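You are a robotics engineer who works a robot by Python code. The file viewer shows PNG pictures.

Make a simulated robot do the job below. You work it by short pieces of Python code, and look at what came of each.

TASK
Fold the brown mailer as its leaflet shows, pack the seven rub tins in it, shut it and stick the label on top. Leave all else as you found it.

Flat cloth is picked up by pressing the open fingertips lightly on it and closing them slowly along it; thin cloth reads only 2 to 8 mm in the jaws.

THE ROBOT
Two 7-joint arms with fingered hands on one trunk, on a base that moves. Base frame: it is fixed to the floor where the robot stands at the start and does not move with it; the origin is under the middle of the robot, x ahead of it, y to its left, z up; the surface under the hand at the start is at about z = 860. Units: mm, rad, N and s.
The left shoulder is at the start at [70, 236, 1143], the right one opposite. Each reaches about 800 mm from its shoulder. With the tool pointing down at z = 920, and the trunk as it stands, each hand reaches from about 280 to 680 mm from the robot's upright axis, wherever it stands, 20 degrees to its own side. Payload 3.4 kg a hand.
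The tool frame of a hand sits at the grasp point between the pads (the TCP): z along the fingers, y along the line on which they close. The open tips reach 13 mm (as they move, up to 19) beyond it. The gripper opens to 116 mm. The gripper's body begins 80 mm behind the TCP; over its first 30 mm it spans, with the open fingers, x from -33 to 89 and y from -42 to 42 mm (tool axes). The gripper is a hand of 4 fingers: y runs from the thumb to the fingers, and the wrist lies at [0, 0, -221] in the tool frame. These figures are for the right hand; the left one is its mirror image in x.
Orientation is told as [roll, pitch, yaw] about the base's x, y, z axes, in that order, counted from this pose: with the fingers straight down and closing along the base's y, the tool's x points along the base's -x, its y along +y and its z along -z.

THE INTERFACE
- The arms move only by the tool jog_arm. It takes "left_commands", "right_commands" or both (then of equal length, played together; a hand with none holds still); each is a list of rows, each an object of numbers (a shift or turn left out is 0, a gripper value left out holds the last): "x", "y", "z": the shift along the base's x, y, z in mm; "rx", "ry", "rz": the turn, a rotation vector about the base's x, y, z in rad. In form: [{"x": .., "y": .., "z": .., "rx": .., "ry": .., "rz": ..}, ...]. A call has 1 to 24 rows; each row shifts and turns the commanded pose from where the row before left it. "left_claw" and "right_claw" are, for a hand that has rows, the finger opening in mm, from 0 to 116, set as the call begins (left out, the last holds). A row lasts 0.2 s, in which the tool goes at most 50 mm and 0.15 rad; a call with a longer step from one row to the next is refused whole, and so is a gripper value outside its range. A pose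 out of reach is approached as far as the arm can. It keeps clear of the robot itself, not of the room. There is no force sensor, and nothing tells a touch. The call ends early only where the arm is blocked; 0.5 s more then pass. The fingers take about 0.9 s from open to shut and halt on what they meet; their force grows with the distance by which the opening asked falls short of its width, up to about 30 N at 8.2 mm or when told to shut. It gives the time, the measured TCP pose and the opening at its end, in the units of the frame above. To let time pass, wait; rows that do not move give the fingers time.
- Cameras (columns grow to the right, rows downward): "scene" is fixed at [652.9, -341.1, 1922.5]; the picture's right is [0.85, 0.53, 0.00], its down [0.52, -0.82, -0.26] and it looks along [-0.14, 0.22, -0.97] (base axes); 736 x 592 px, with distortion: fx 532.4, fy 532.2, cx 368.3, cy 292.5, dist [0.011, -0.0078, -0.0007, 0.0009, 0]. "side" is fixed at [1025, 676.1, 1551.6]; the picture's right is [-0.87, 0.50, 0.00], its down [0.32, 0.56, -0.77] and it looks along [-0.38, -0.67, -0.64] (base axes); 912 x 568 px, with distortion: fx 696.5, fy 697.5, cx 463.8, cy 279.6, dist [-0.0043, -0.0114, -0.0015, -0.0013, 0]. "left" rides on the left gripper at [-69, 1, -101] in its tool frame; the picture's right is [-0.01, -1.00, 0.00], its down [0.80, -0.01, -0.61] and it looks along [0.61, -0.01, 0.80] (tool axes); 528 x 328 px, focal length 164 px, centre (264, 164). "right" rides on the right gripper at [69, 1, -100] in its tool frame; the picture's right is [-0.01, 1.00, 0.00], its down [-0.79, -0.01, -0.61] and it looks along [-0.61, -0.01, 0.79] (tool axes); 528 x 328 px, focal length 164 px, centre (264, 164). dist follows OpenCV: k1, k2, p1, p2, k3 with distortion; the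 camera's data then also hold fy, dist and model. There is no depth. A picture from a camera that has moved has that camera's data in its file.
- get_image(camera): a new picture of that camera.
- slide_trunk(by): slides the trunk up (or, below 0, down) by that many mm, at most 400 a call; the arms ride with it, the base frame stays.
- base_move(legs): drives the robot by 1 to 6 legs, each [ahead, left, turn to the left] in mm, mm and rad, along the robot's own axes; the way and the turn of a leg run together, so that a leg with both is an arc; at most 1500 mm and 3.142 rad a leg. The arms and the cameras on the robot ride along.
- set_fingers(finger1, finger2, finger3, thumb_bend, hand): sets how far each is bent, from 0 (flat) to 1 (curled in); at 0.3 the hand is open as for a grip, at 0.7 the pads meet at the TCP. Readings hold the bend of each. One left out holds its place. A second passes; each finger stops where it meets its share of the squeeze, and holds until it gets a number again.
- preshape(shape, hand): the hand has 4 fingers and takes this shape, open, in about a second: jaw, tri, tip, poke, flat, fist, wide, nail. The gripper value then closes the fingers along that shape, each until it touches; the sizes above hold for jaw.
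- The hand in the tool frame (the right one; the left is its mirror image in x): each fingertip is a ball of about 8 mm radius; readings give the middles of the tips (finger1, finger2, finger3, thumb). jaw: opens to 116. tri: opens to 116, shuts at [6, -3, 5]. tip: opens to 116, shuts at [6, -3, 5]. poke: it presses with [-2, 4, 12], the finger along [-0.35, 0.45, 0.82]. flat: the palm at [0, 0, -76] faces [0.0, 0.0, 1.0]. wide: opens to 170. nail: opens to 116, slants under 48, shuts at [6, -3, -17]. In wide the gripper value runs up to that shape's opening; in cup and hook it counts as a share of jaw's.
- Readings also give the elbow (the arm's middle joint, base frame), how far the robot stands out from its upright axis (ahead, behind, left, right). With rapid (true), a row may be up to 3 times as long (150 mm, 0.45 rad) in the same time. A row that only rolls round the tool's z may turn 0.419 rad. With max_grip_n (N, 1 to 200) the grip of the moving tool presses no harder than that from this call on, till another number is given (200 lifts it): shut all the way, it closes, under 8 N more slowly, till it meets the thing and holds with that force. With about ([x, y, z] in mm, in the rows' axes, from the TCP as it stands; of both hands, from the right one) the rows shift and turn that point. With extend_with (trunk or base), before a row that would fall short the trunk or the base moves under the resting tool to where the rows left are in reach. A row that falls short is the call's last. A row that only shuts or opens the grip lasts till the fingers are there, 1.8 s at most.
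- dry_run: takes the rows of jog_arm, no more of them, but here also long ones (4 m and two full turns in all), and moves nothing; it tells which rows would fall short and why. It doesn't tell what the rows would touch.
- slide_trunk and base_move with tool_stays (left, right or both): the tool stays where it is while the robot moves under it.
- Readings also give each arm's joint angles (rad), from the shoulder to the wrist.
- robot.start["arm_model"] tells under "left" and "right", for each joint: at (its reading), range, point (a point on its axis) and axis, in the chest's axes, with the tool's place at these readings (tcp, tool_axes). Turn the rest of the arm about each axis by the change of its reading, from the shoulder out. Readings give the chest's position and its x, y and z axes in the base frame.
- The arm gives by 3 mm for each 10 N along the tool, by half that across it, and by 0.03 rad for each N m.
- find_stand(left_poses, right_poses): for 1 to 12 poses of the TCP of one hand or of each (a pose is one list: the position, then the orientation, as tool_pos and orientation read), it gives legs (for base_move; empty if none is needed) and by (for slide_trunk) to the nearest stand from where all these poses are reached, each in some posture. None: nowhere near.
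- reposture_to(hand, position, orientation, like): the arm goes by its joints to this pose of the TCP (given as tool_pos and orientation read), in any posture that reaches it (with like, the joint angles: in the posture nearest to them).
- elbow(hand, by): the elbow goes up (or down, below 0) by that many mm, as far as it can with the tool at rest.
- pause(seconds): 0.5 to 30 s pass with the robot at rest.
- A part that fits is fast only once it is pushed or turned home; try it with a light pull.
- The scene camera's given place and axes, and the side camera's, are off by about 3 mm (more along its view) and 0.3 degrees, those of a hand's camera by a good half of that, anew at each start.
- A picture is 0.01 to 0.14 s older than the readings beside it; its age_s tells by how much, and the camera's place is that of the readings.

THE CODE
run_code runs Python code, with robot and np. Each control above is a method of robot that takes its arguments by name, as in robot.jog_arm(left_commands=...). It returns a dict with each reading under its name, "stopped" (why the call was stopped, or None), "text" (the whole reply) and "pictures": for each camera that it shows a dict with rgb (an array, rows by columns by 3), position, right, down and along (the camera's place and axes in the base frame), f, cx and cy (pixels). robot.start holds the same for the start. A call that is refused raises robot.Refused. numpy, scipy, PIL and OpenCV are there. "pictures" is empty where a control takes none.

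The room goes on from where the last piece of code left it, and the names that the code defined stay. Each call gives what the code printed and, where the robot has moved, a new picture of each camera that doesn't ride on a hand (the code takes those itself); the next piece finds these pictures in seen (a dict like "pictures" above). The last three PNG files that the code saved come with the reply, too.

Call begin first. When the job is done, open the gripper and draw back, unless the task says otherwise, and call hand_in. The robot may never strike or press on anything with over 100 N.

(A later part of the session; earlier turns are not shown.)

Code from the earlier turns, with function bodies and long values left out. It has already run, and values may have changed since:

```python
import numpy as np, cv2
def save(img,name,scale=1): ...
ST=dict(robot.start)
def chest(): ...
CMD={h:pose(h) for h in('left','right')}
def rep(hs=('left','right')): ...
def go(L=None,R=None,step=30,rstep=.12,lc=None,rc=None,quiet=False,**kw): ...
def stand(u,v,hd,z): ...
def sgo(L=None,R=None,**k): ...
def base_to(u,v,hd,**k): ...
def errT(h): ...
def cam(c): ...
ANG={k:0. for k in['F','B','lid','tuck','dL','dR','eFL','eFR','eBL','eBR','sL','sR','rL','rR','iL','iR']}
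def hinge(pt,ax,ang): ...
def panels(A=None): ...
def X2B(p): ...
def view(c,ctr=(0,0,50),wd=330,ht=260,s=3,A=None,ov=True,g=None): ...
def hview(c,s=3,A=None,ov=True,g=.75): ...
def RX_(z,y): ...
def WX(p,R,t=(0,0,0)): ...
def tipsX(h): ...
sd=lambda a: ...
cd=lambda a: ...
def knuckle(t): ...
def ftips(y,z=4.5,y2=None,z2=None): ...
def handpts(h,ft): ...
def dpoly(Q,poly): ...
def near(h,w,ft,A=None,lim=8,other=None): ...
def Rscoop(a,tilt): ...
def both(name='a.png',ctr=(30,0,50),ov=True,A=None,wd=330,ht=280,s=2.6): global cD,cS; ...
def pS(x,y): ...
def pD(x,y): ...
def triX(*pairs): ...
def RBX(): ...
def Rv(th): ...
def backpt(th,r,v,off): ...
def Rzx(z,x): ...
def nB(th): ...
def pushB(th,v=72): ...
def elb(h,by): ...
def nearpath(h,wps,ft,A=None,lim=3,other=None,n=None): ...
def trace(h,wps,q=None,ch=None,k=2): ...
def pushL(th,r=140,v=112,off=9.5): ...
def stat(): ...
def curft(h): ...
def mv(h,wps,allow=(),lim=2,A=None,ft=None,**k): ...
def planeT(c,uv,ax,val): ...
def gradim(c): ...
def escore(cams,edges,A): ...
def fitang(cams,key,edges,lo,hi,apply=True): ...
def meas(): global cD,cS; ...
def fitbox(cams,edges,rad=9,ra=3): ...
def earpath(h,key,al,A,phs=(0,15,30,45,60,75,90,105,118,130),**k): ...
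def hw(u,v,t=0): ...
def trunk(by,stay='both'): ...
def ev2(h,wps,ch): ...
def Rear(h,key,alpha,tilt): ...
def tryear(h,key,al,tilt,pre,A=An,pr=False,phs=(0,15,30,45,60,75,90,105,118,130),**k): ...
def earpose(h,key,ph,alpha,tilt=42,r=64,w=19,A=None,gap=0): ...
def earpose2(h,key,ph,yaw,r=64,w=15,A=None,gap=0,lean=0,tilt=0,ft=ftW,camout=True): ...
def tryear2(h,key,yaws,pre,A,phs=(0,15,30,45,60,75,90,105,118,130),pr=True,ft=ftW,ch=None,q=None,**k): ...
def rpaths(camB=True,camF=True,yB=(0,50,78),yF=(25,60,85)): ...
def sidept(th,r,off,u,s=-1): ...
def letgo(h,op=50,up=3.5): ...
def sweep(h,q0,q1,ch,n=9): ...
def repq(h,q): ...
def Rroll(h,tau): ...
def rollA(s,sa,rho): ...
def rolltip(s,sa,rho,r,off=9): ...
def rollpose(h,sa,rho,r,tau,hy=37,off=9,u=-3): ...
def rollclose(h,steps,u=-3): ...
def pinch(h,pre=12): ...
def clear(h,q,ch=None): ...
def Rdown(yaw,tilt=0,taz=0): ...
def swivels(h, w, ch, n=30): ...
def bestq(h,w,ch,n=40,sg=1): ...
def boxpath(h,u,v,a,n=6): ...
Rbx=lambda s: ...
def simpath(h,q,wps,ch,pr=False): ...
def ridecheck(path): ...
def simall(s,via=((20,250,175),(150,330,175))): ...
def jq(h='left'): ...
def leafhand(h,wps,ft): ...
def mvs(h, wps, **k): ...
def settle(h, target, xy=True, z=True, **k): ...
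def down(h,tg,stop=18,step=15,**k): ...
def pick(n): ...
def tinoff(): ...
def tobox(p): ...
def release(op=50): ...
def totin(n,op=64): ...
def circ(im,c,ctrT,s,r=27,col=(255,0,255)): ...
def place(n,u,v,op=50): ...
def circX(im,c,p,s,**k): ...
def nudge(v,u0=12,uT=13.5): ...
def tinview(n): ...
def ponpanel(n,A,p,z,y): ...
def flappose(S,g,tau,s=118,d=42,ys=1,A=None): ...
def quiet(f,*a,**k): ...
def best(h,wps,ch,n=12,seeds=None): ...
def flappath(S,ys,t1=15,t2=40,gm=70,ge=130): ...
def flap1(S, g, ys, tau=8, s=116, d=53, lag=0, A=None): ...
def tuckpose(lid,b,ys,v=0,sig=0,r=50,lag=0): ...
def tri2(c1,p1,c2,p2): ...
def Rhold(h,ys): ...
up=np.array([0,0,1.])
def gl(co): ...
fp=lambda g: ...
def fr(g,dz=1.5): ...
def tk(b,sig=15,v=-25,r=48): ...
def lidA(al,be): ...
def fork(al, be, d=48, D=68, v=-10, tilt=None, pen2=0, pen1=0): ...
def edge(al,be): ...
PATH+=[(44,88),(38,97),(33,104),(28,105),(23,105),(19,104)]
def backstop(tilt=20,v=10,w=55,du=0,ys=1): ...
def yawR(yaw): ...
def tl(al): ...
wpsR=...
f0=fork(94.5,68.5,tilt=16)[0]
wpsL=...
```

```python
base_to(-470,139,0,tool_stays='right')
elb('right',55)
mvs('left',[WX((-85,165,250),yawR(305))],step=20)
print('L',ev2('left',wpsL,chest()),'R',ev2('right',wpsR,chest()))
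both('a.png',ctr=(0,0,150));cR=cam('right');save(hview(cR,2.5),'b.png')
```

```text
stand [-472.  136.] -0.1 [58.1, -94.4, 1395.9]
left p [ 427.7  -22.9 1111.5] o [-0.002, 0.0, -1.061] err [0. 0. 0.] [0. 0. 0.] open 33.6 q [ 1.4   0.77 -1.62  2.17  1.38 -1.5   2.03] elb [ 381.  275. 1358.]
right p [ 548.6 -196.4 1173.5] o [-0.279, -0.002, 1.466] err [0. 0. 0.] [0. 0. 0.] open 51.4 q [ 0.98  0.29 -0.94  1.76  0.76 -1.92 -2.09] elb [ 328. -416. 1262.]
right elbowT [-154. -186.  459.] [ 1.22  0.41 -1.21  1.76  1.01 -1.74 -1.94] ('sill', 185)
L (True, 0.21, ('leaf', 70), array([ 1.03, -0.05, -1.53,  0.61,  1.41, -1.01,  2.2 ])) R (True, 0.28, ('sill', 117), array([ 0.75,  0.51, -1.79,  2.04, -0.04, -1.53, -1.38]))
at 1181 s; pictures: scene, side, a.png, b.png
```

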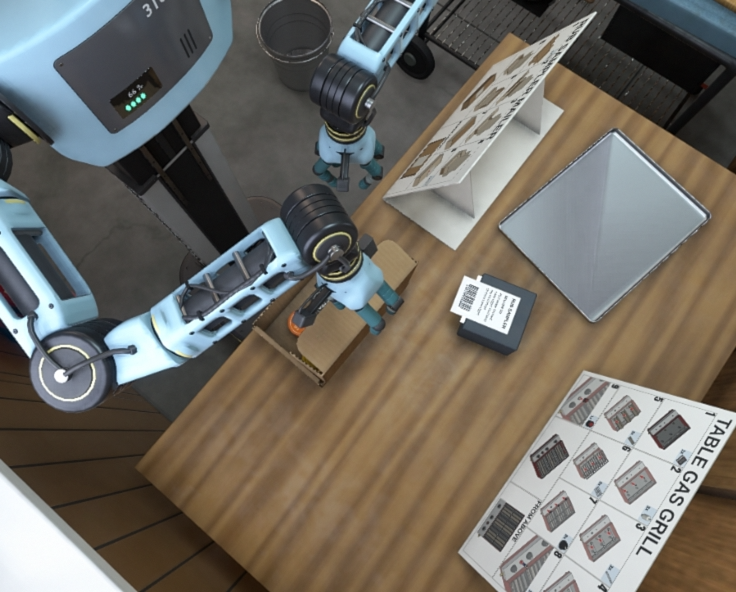

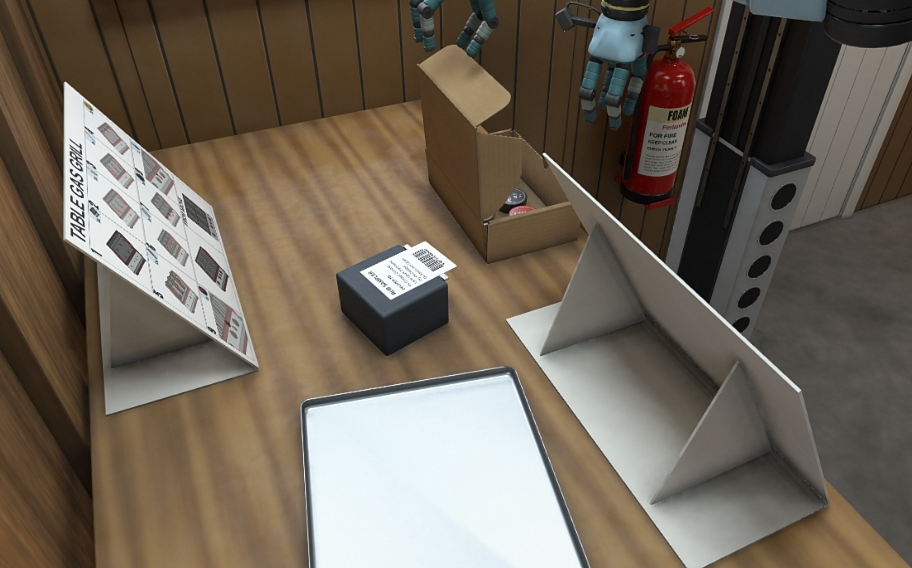

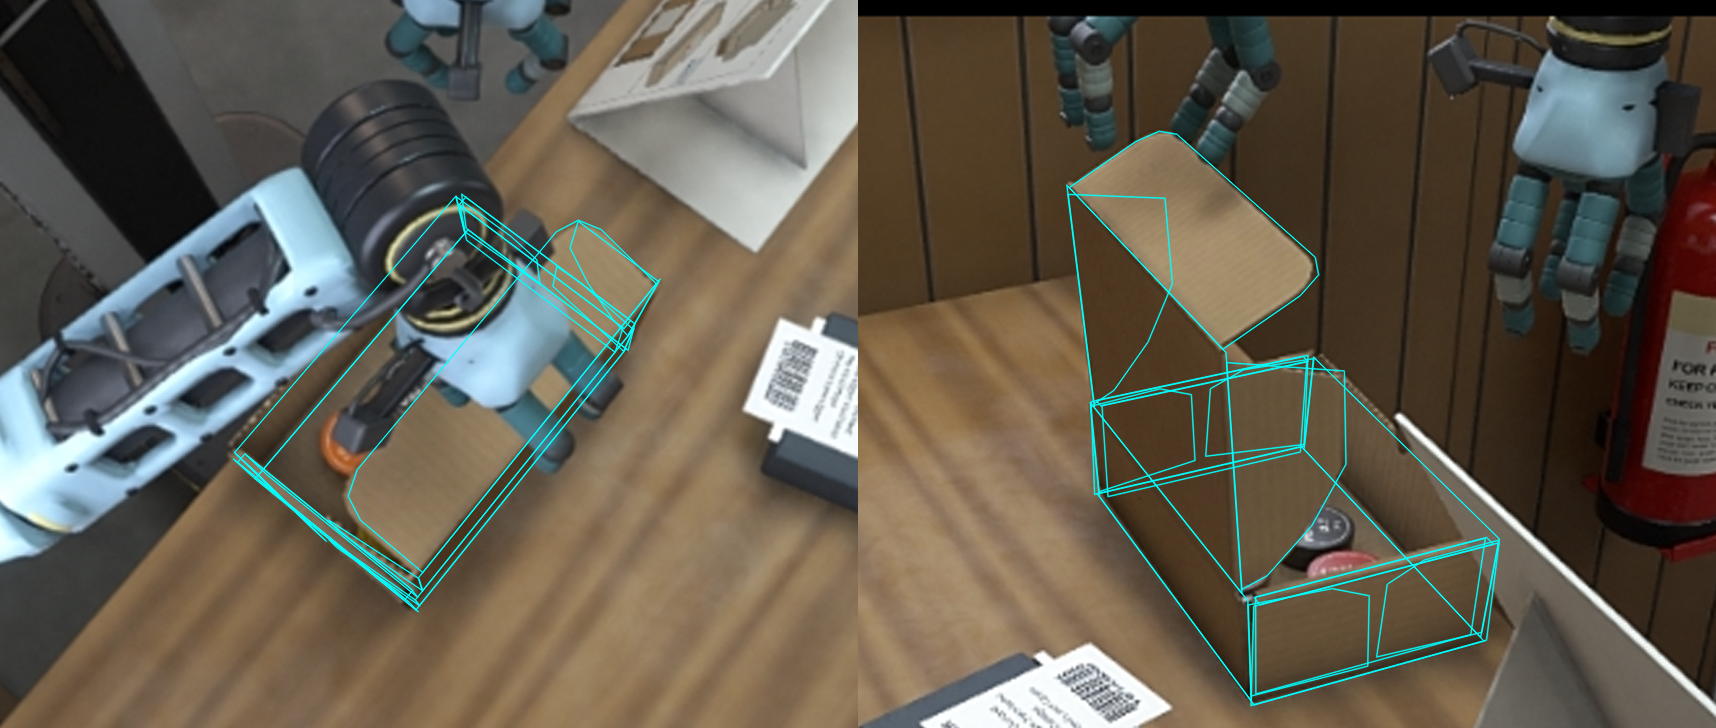

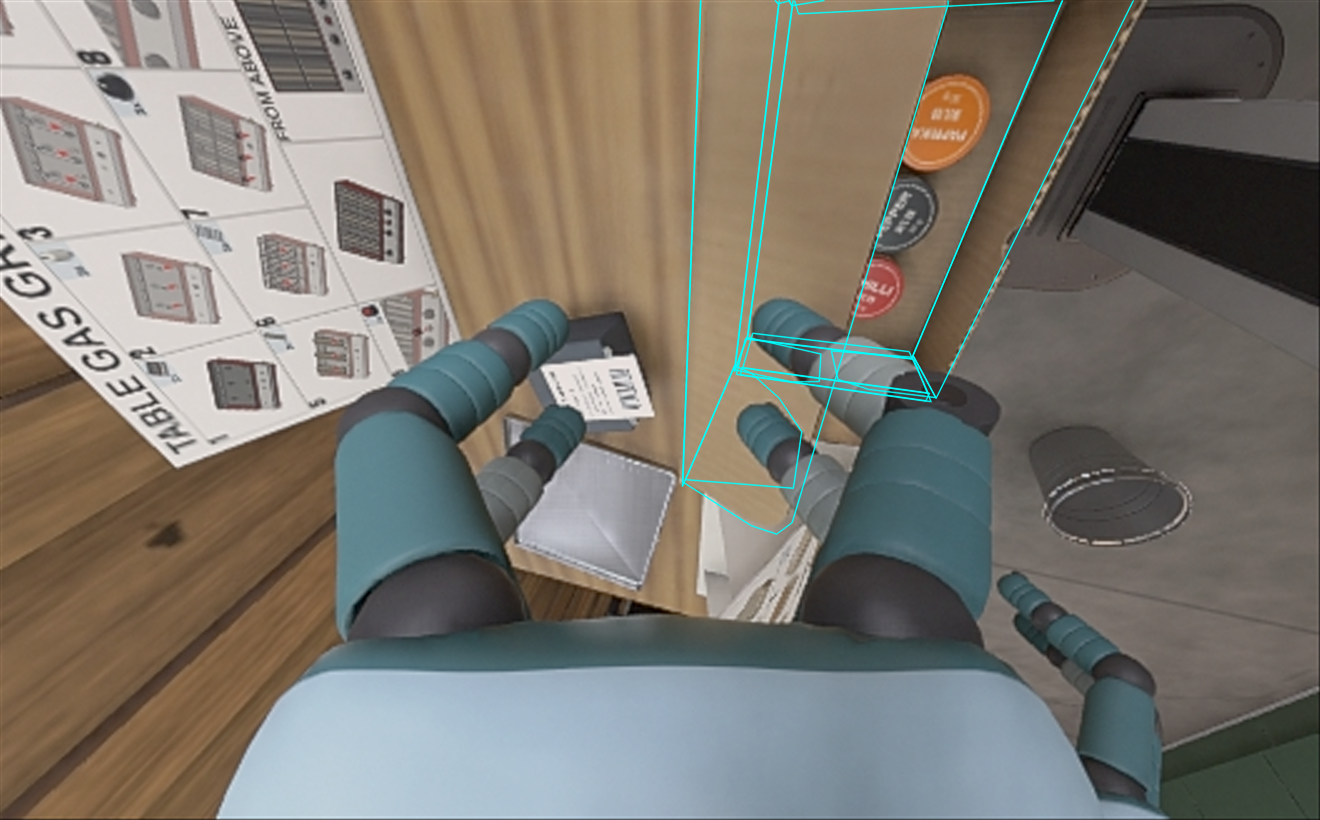

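```python
def fk_(al,be,**k): return fork(al,be,tilt=tl(al),**k)[0]
sgo(R=[fk_(94.5,66)],step=10,quiet=True)
sgo(R=[fk_(93,74),fk_(89,78),fk_(83,81),fk_(76,83)],step=5,quiet=True)
both('b.png',ctr=(0,0,130),A=lidA(76,83));print(np.round(errT('right'),1))
sgo(R=[fk_(70,84),fk_(64,84)],step=5)
both('a.png',ctr=(0,0,130),A=lidA(64,84));cR=cam('right');cL=cam('left');save(np.vstack([hview(cR,2.2,A=lidA(64,84)),hview(cL,2.2,A=lidA(64,84))]),'c.png')
print(np.round(np.array(ST['right_fingertips']),1).tolist())
```

```text
[-0.4  0.5 -0.5]
right p [ 461.8 -187.4 1081.4] o [-0.143, -0.002, 1.461] err [ 0.7  0.1 -0.3] [ 0.002  0.001 -0.002] open 52.7 q [ 1.02  0.48 -1.31  1.94  0.97 -1.69 -1.8 ] elb [ 308. -464. 1269.]
[[19.2, 35.4, 4.7], [-18.9, 33.6, 4.2], [-19.3, -33.6, 5.5], [19.4, -33.7, 3.8]]
at 1189 s; pictures: scene, side, b.png, a.png, c.png
```

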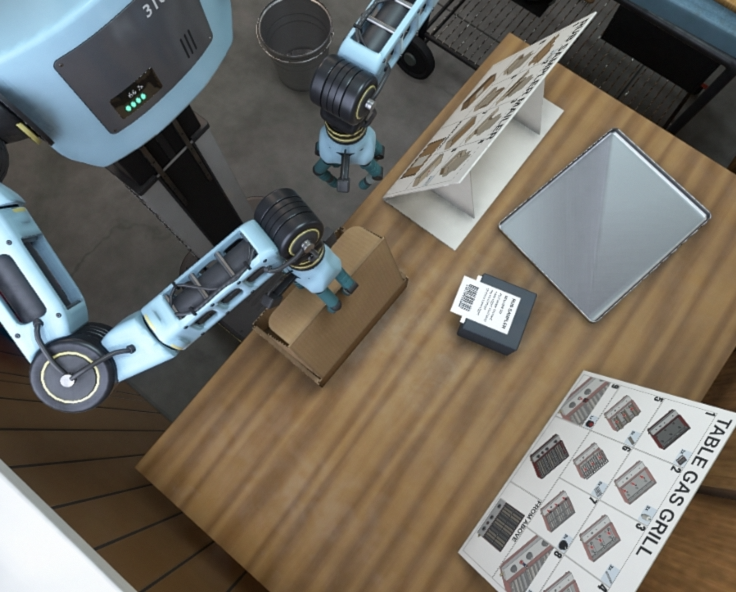

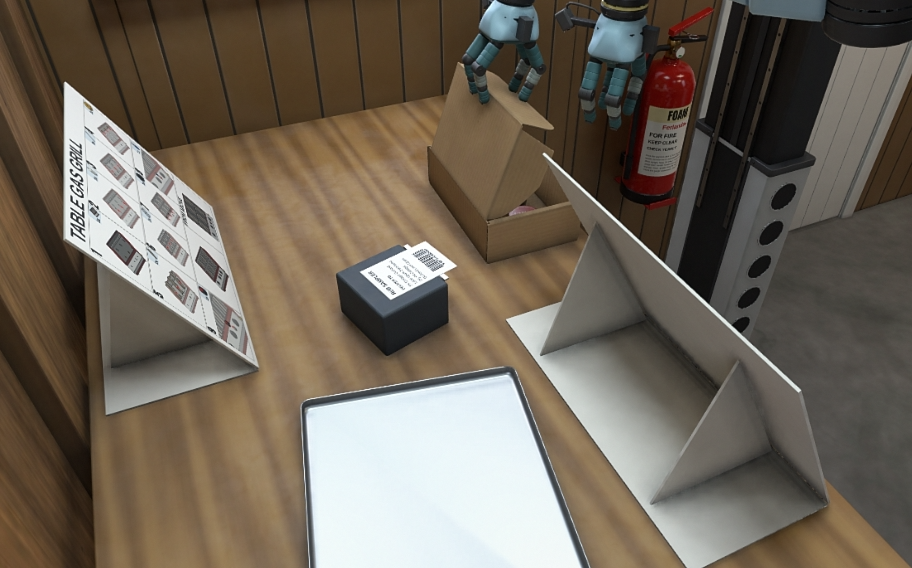

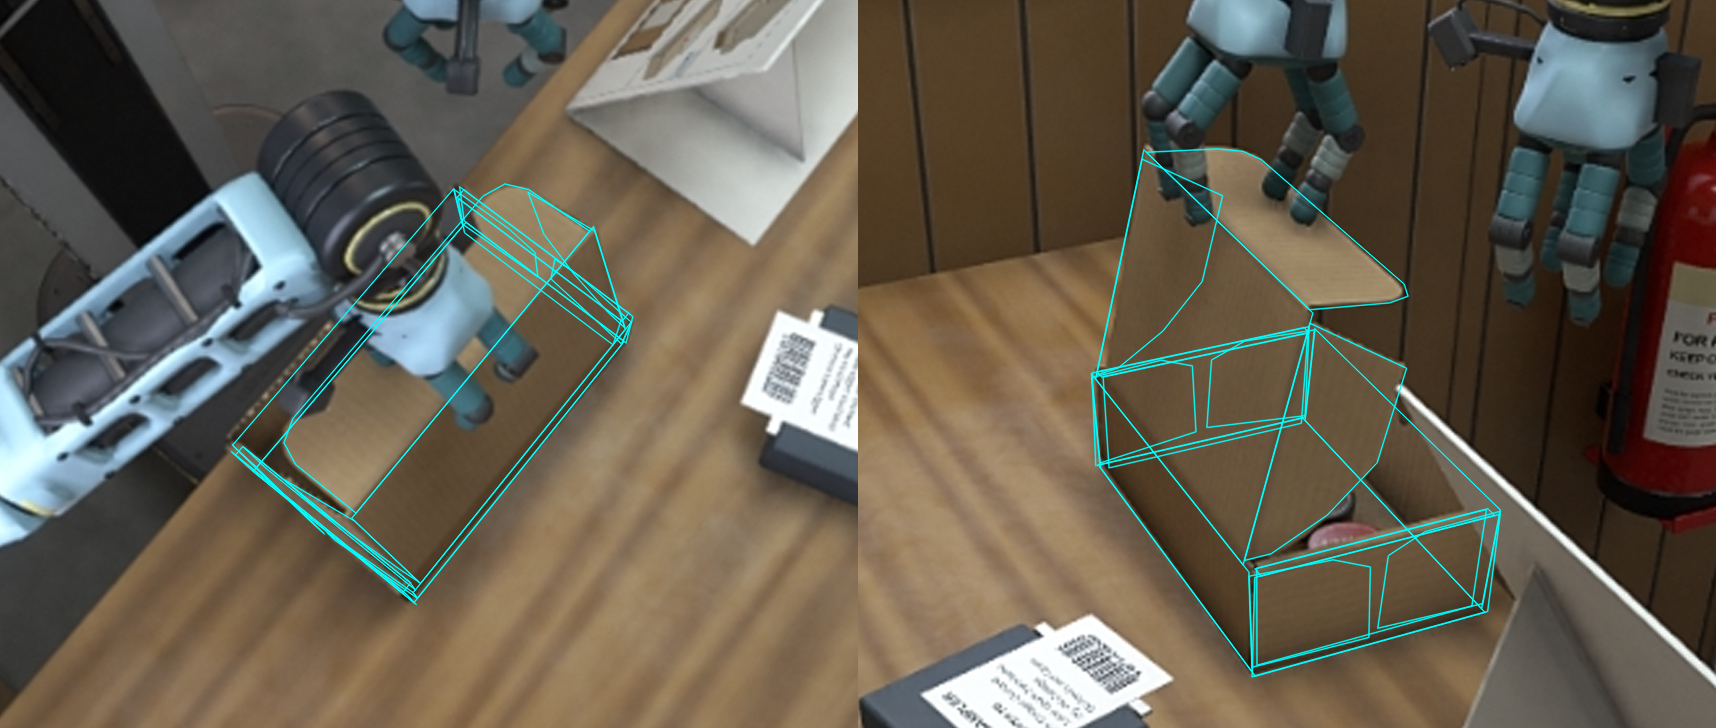

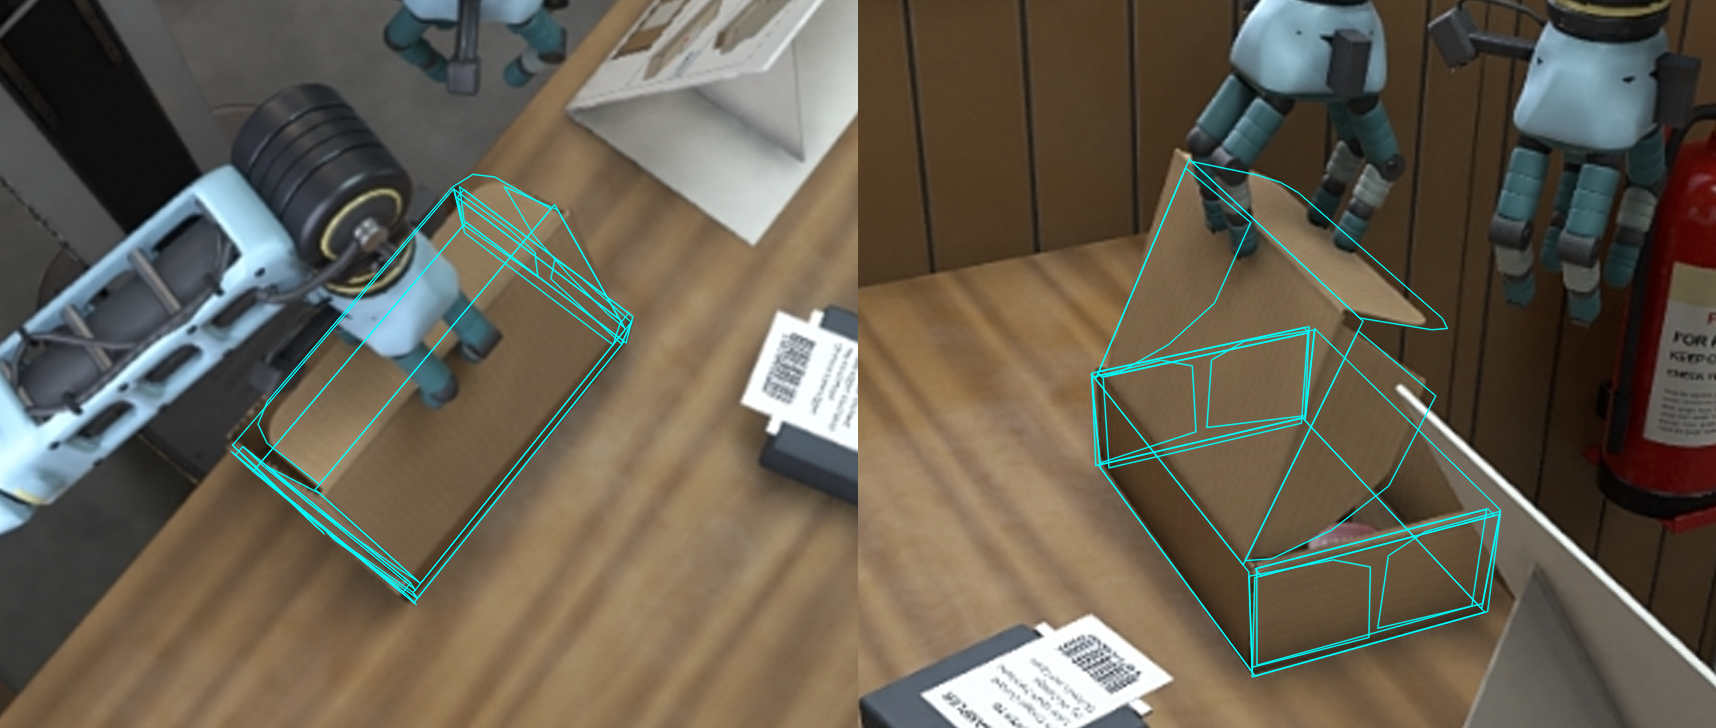

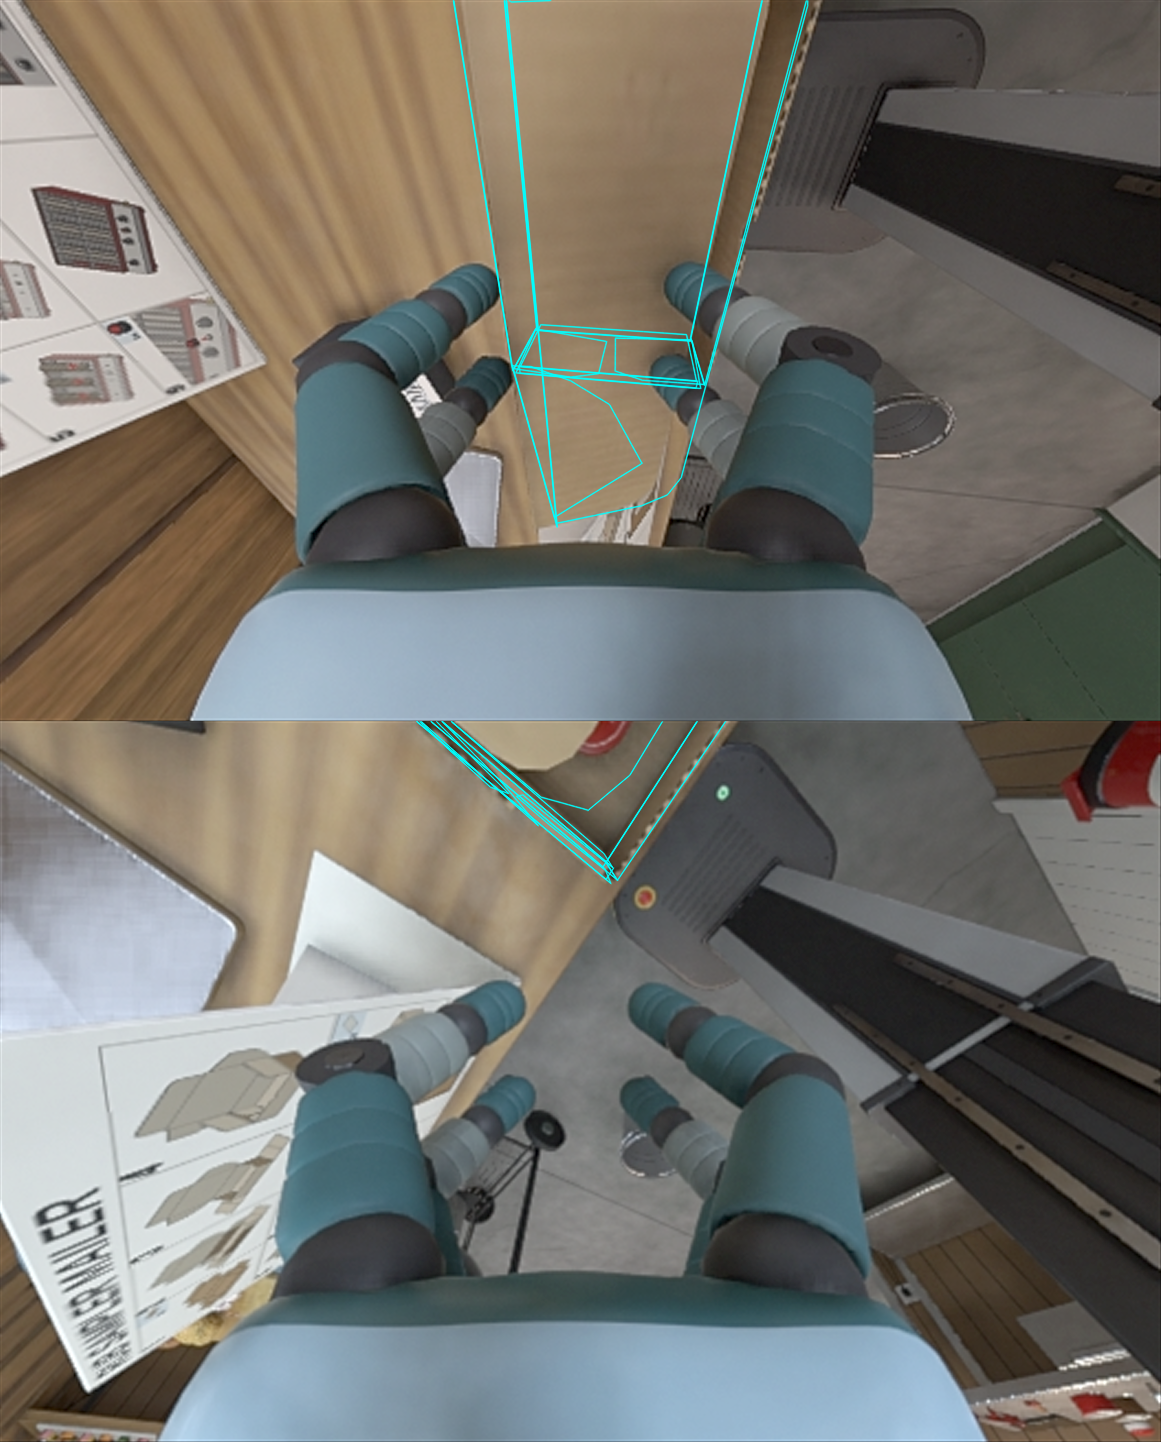

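```python
cS=cam('scene');cD=cam('side')
ANG.update(lidA(68,82))
print(fitang([cS,cD],'lid',[('lid',1),('lid',2),('dL',4),('dL',3)],10,40),fitang([cS,cD],'tuck',[('tuck',3),('tuck',6),('tuck',0)],60,100),'alpha',180-ANG['B']-ANG['lid'])
a1=view(cD,(50,120,95),120,100,7,ov=False,g=.7);a2=view(cD,(50,120,95),120,100,7,g=.7)
b1=view(cS,(40,-120,100),100,83,8.4,ov=False,g=.7);b2=view(cS,(40,120,100),100,83,8.4,ov=False,g=.7)
b1=cv2.resize(b1,a1.shape[1::-1]);b2=cv2.resize(b2,a1.shape[1::-1])
save(np.vstack([np.hstack([a1,a2]),np.hstack([b1,b2])]),'a.png')
```

```text
(25.5, 2.02) (89.5, 1.58) alpha 67.5
at 1189 s; pictures: a.png
```

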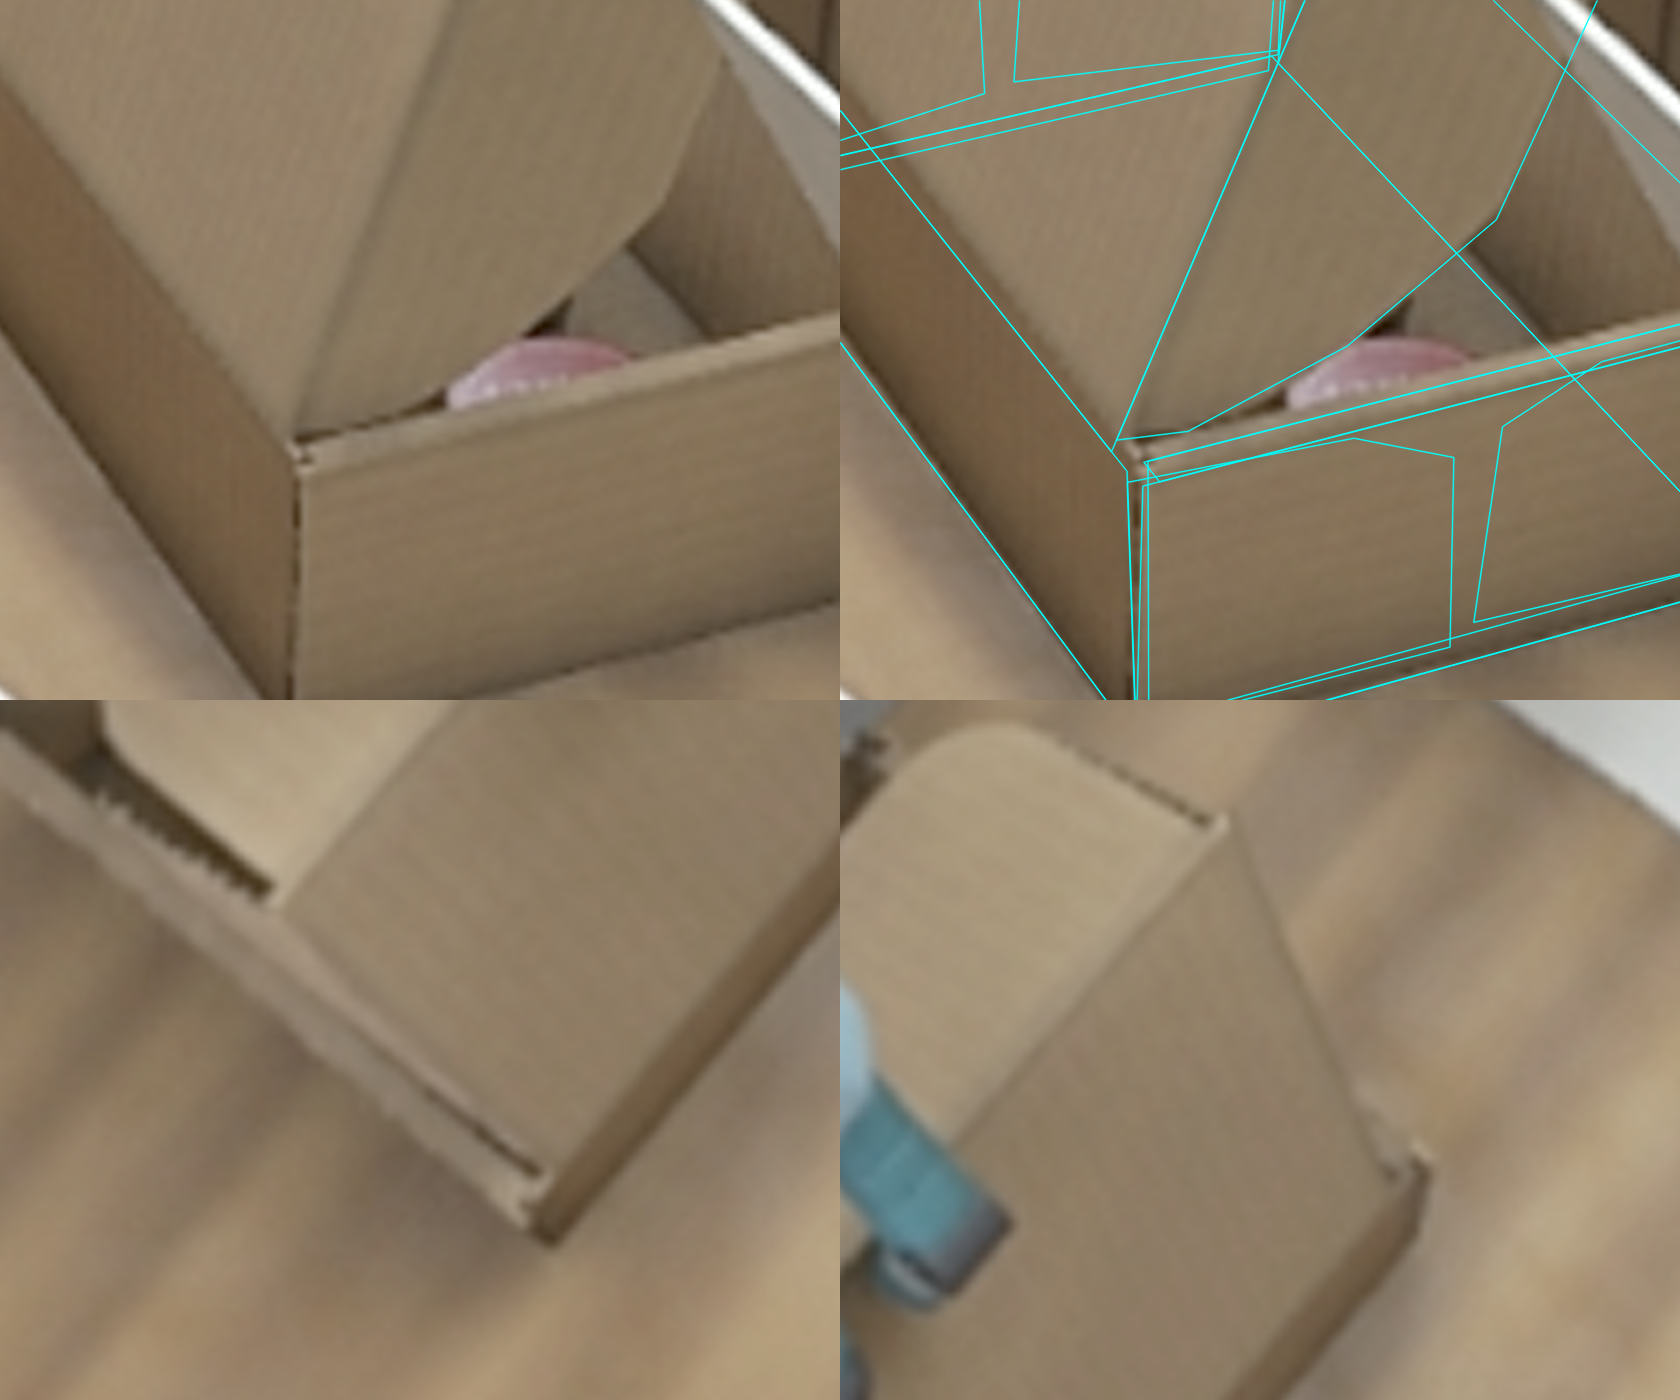

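```python
ANG['B']=89.5;ANG.update(lidA(69,88))
print(np.round(tipsX('right'),1).tolist())
P2=[(68,91,56),(65,91,54),(60,91,52),(55,91,50),(50,91,48),(45,93,48)]
for al,be,d in P2: print(al,be,d,fork(al,be,d=d)[1:],edge(al,be))
print(ev2('right',[fork(al,be,d=d)[0] for al,be,d in P2],chest()))
```

```text
[[-33.6, -28.9, 211.7], [-31.8, 9.2, 212.5], [34.9, 9.4, 220.8], [34.7, -29.3, 222.4]]
68 91 56 (np.float64(5.3), np.float64(5.3), 148, array([-33., -10., 211.])) [-43.8 198.6]
65 91 54 (np.float64(3.2), np.float64(3.2), 142, array([-38., -10., 206.])) [-50.  191.8]
60 91 52 (np.float64(4.0), np.float64(4.0), 137, array([-47., -10., 196.])) [-59.5 179.9]
55 91 50 (np.float64(5.5), np.float64(5.5), 134, array([-55., -10., 186.])) [-67.9 167.2]
50 91 48 (np.float64(7.2), np.float64(7.2), 130, array([-63., -10., 175.])) [-75.1 153.9]
45 93 48 (np.float64(12.6), np.float64(12.6), 129, array([-70., -10., 160.])) [-79.4 138.2]
(True, 0.32, ('sill', 127), array([ 0.91,  0.53, -1.44,  2.05,  0.75, -1.6 , -1.69]))
at 1189 s; pictures: none, as the robot has not moved
```

```python
sgo(R=[fork(al,be,d=d,pen1=1)[0] for al,be,d in P2[1:4]],step=4,rstep=.04)
print(np.round(np.array(ST['right_fingertips']),1).tolist())
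def closeups(name='b.png'):
    a1=view(cD,(20,120,95),140,110,6,ov=False,g=.7);b1=view(cS,(20,-120,100),110,86,7.6,ov=False,g=.7)
    save(np.hstack([a1,cv2.resize(b1,a1.shape[1::-1])]),name)
ANG.update(lidA(55,91));both('a.png',ctr=(0,0,110));closeups();cR=cam('right');save(hview(cR,2.5),'c.png')
```

```text
right p [ 440.8 -185.3 1053.8] o [-0.064, 0.001, 1.455] err [ 1.3 -0.1  1.4] [-0.001  0.002 -0.008] open 52.1 q [ 0.96  0.48 -1.34  1.93  0.98 -1.67 -1.79] elb [ 303. -462. 1256.]
[[18.8, 34.2, 6.1], [-18.9, 33.6, 4.2], [-19.3, -33.6, 5.5], [18.0, -33.9, 5.5]]
at 1191 s; pictures: scene, side, a.png, b.png, c.png
```

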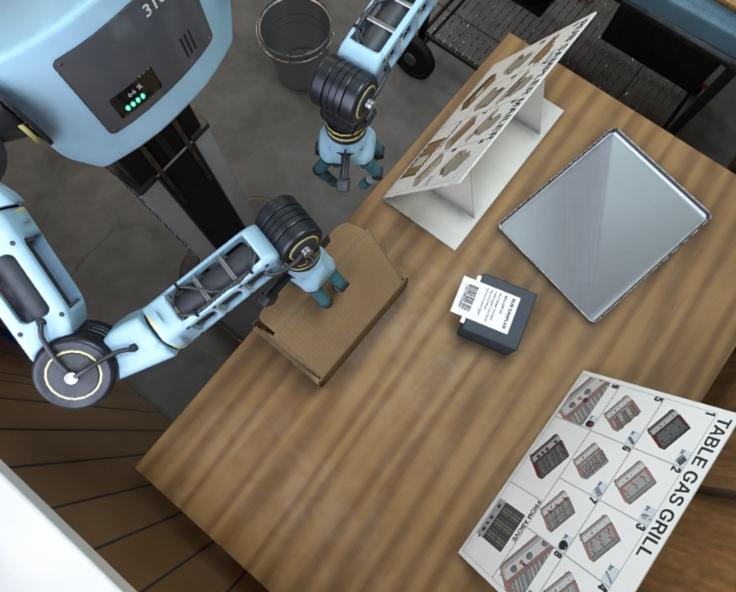

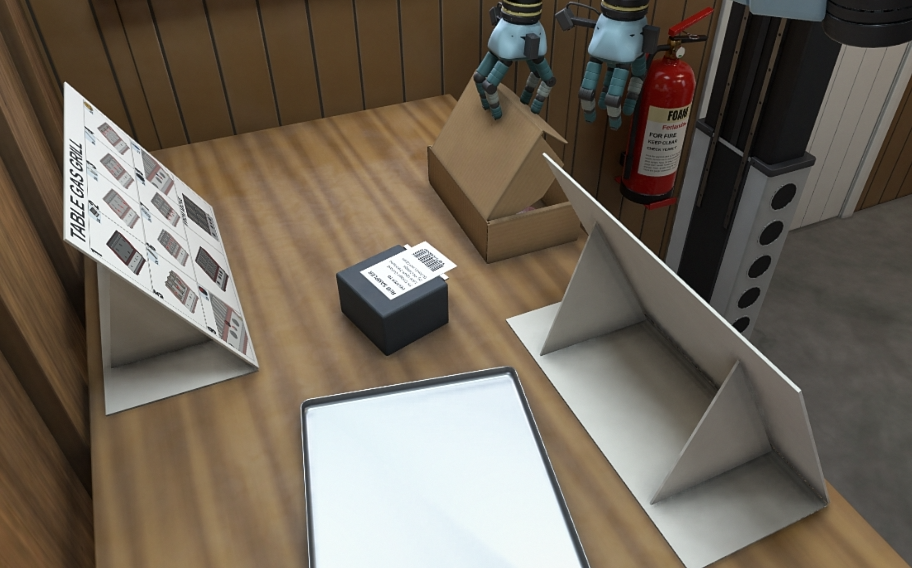

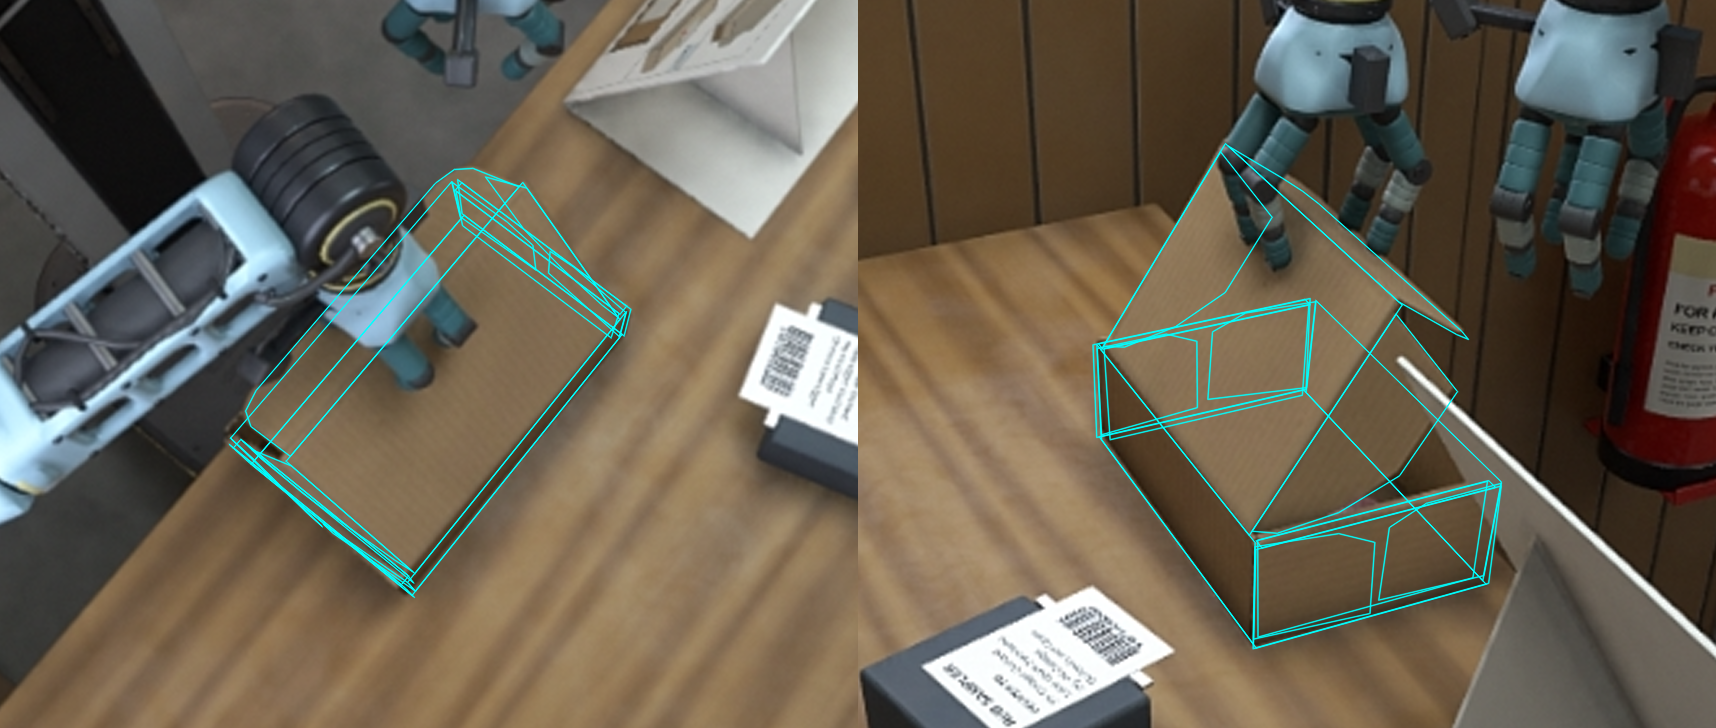

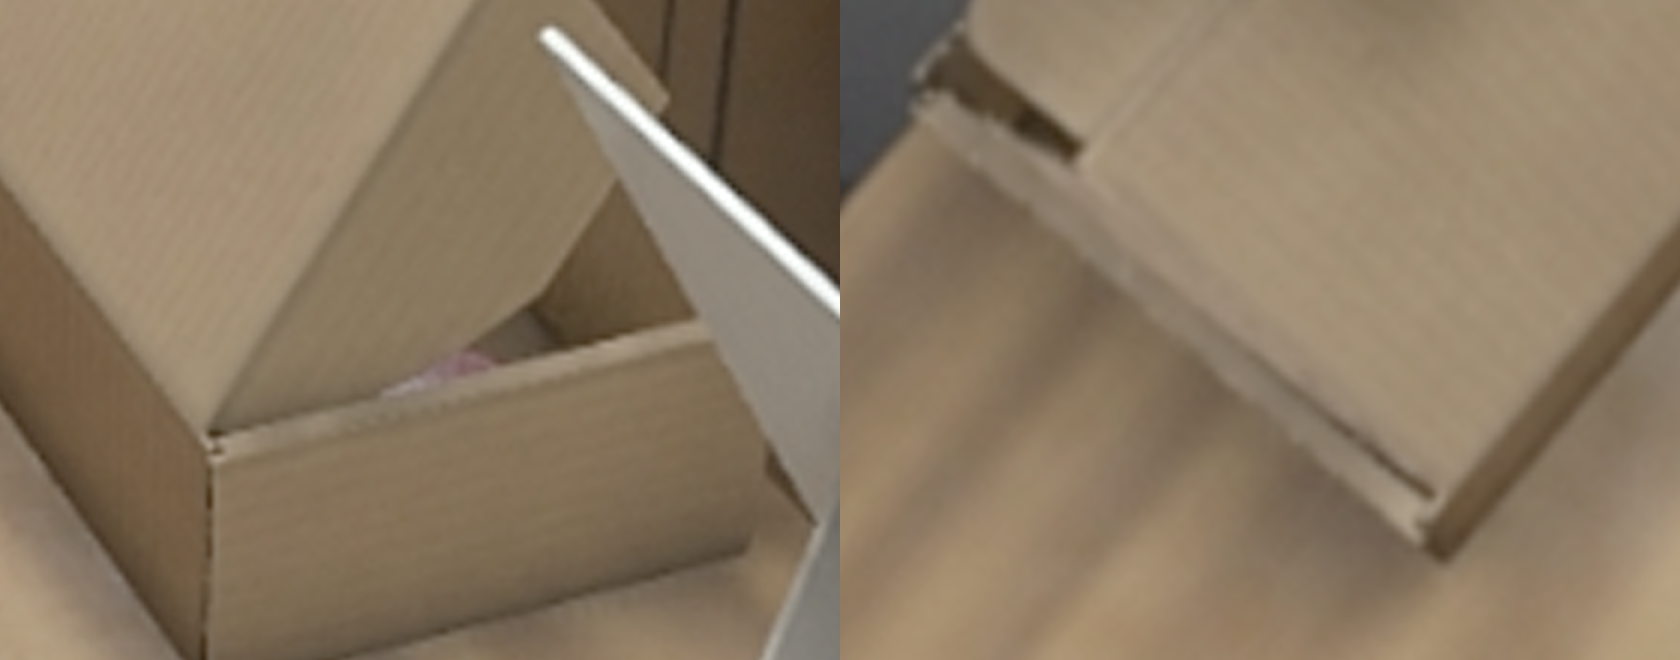

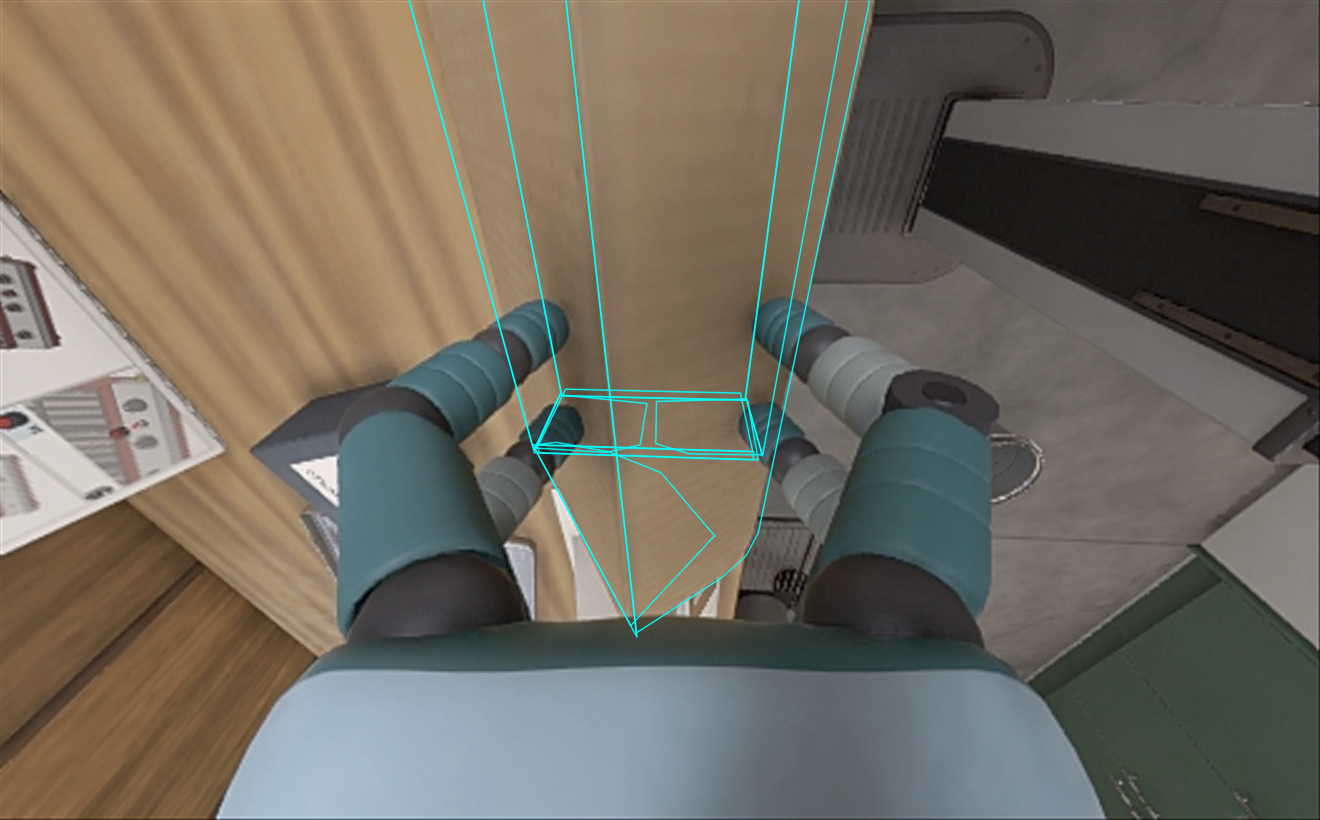

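```python
sgo(R=[fork(al,be,d=d,pen1=1)[0] for al,be,d in((50,90,48),(46,90,48),(42,90,48))],step=4,rstep=.04)
print(np.round(np.array(ST['right_fingertips']),1).tolist(),edge(42,90))
ANG.update(lidA(42,90));both('a.png',ctr=(0,0,100));closeups();cR=cam('right');save(hview(cR,2.5),'c.png')
```

```text
right p [ 419.2 -184.  1027.7] o [-0.229, -0.002, 1.463] err [ 1.2 -1.2  1.2] [0.003 0.005 0.   ] open 51.7 q [ 0.9   0.53 -1.46  2.07  0.72 -1.6  -1.67] elb [ 283. -472. 1242.]
[[18.6, 33.8, 3.7], [-18.9, 33.6, 4.2], [-19.3, -33.6, 5.5], [19.9, -33.8, 5.7]] [-85.1 132.1]
at 1194 s; pictures: scene, side, a.png, b.png, c.png
```

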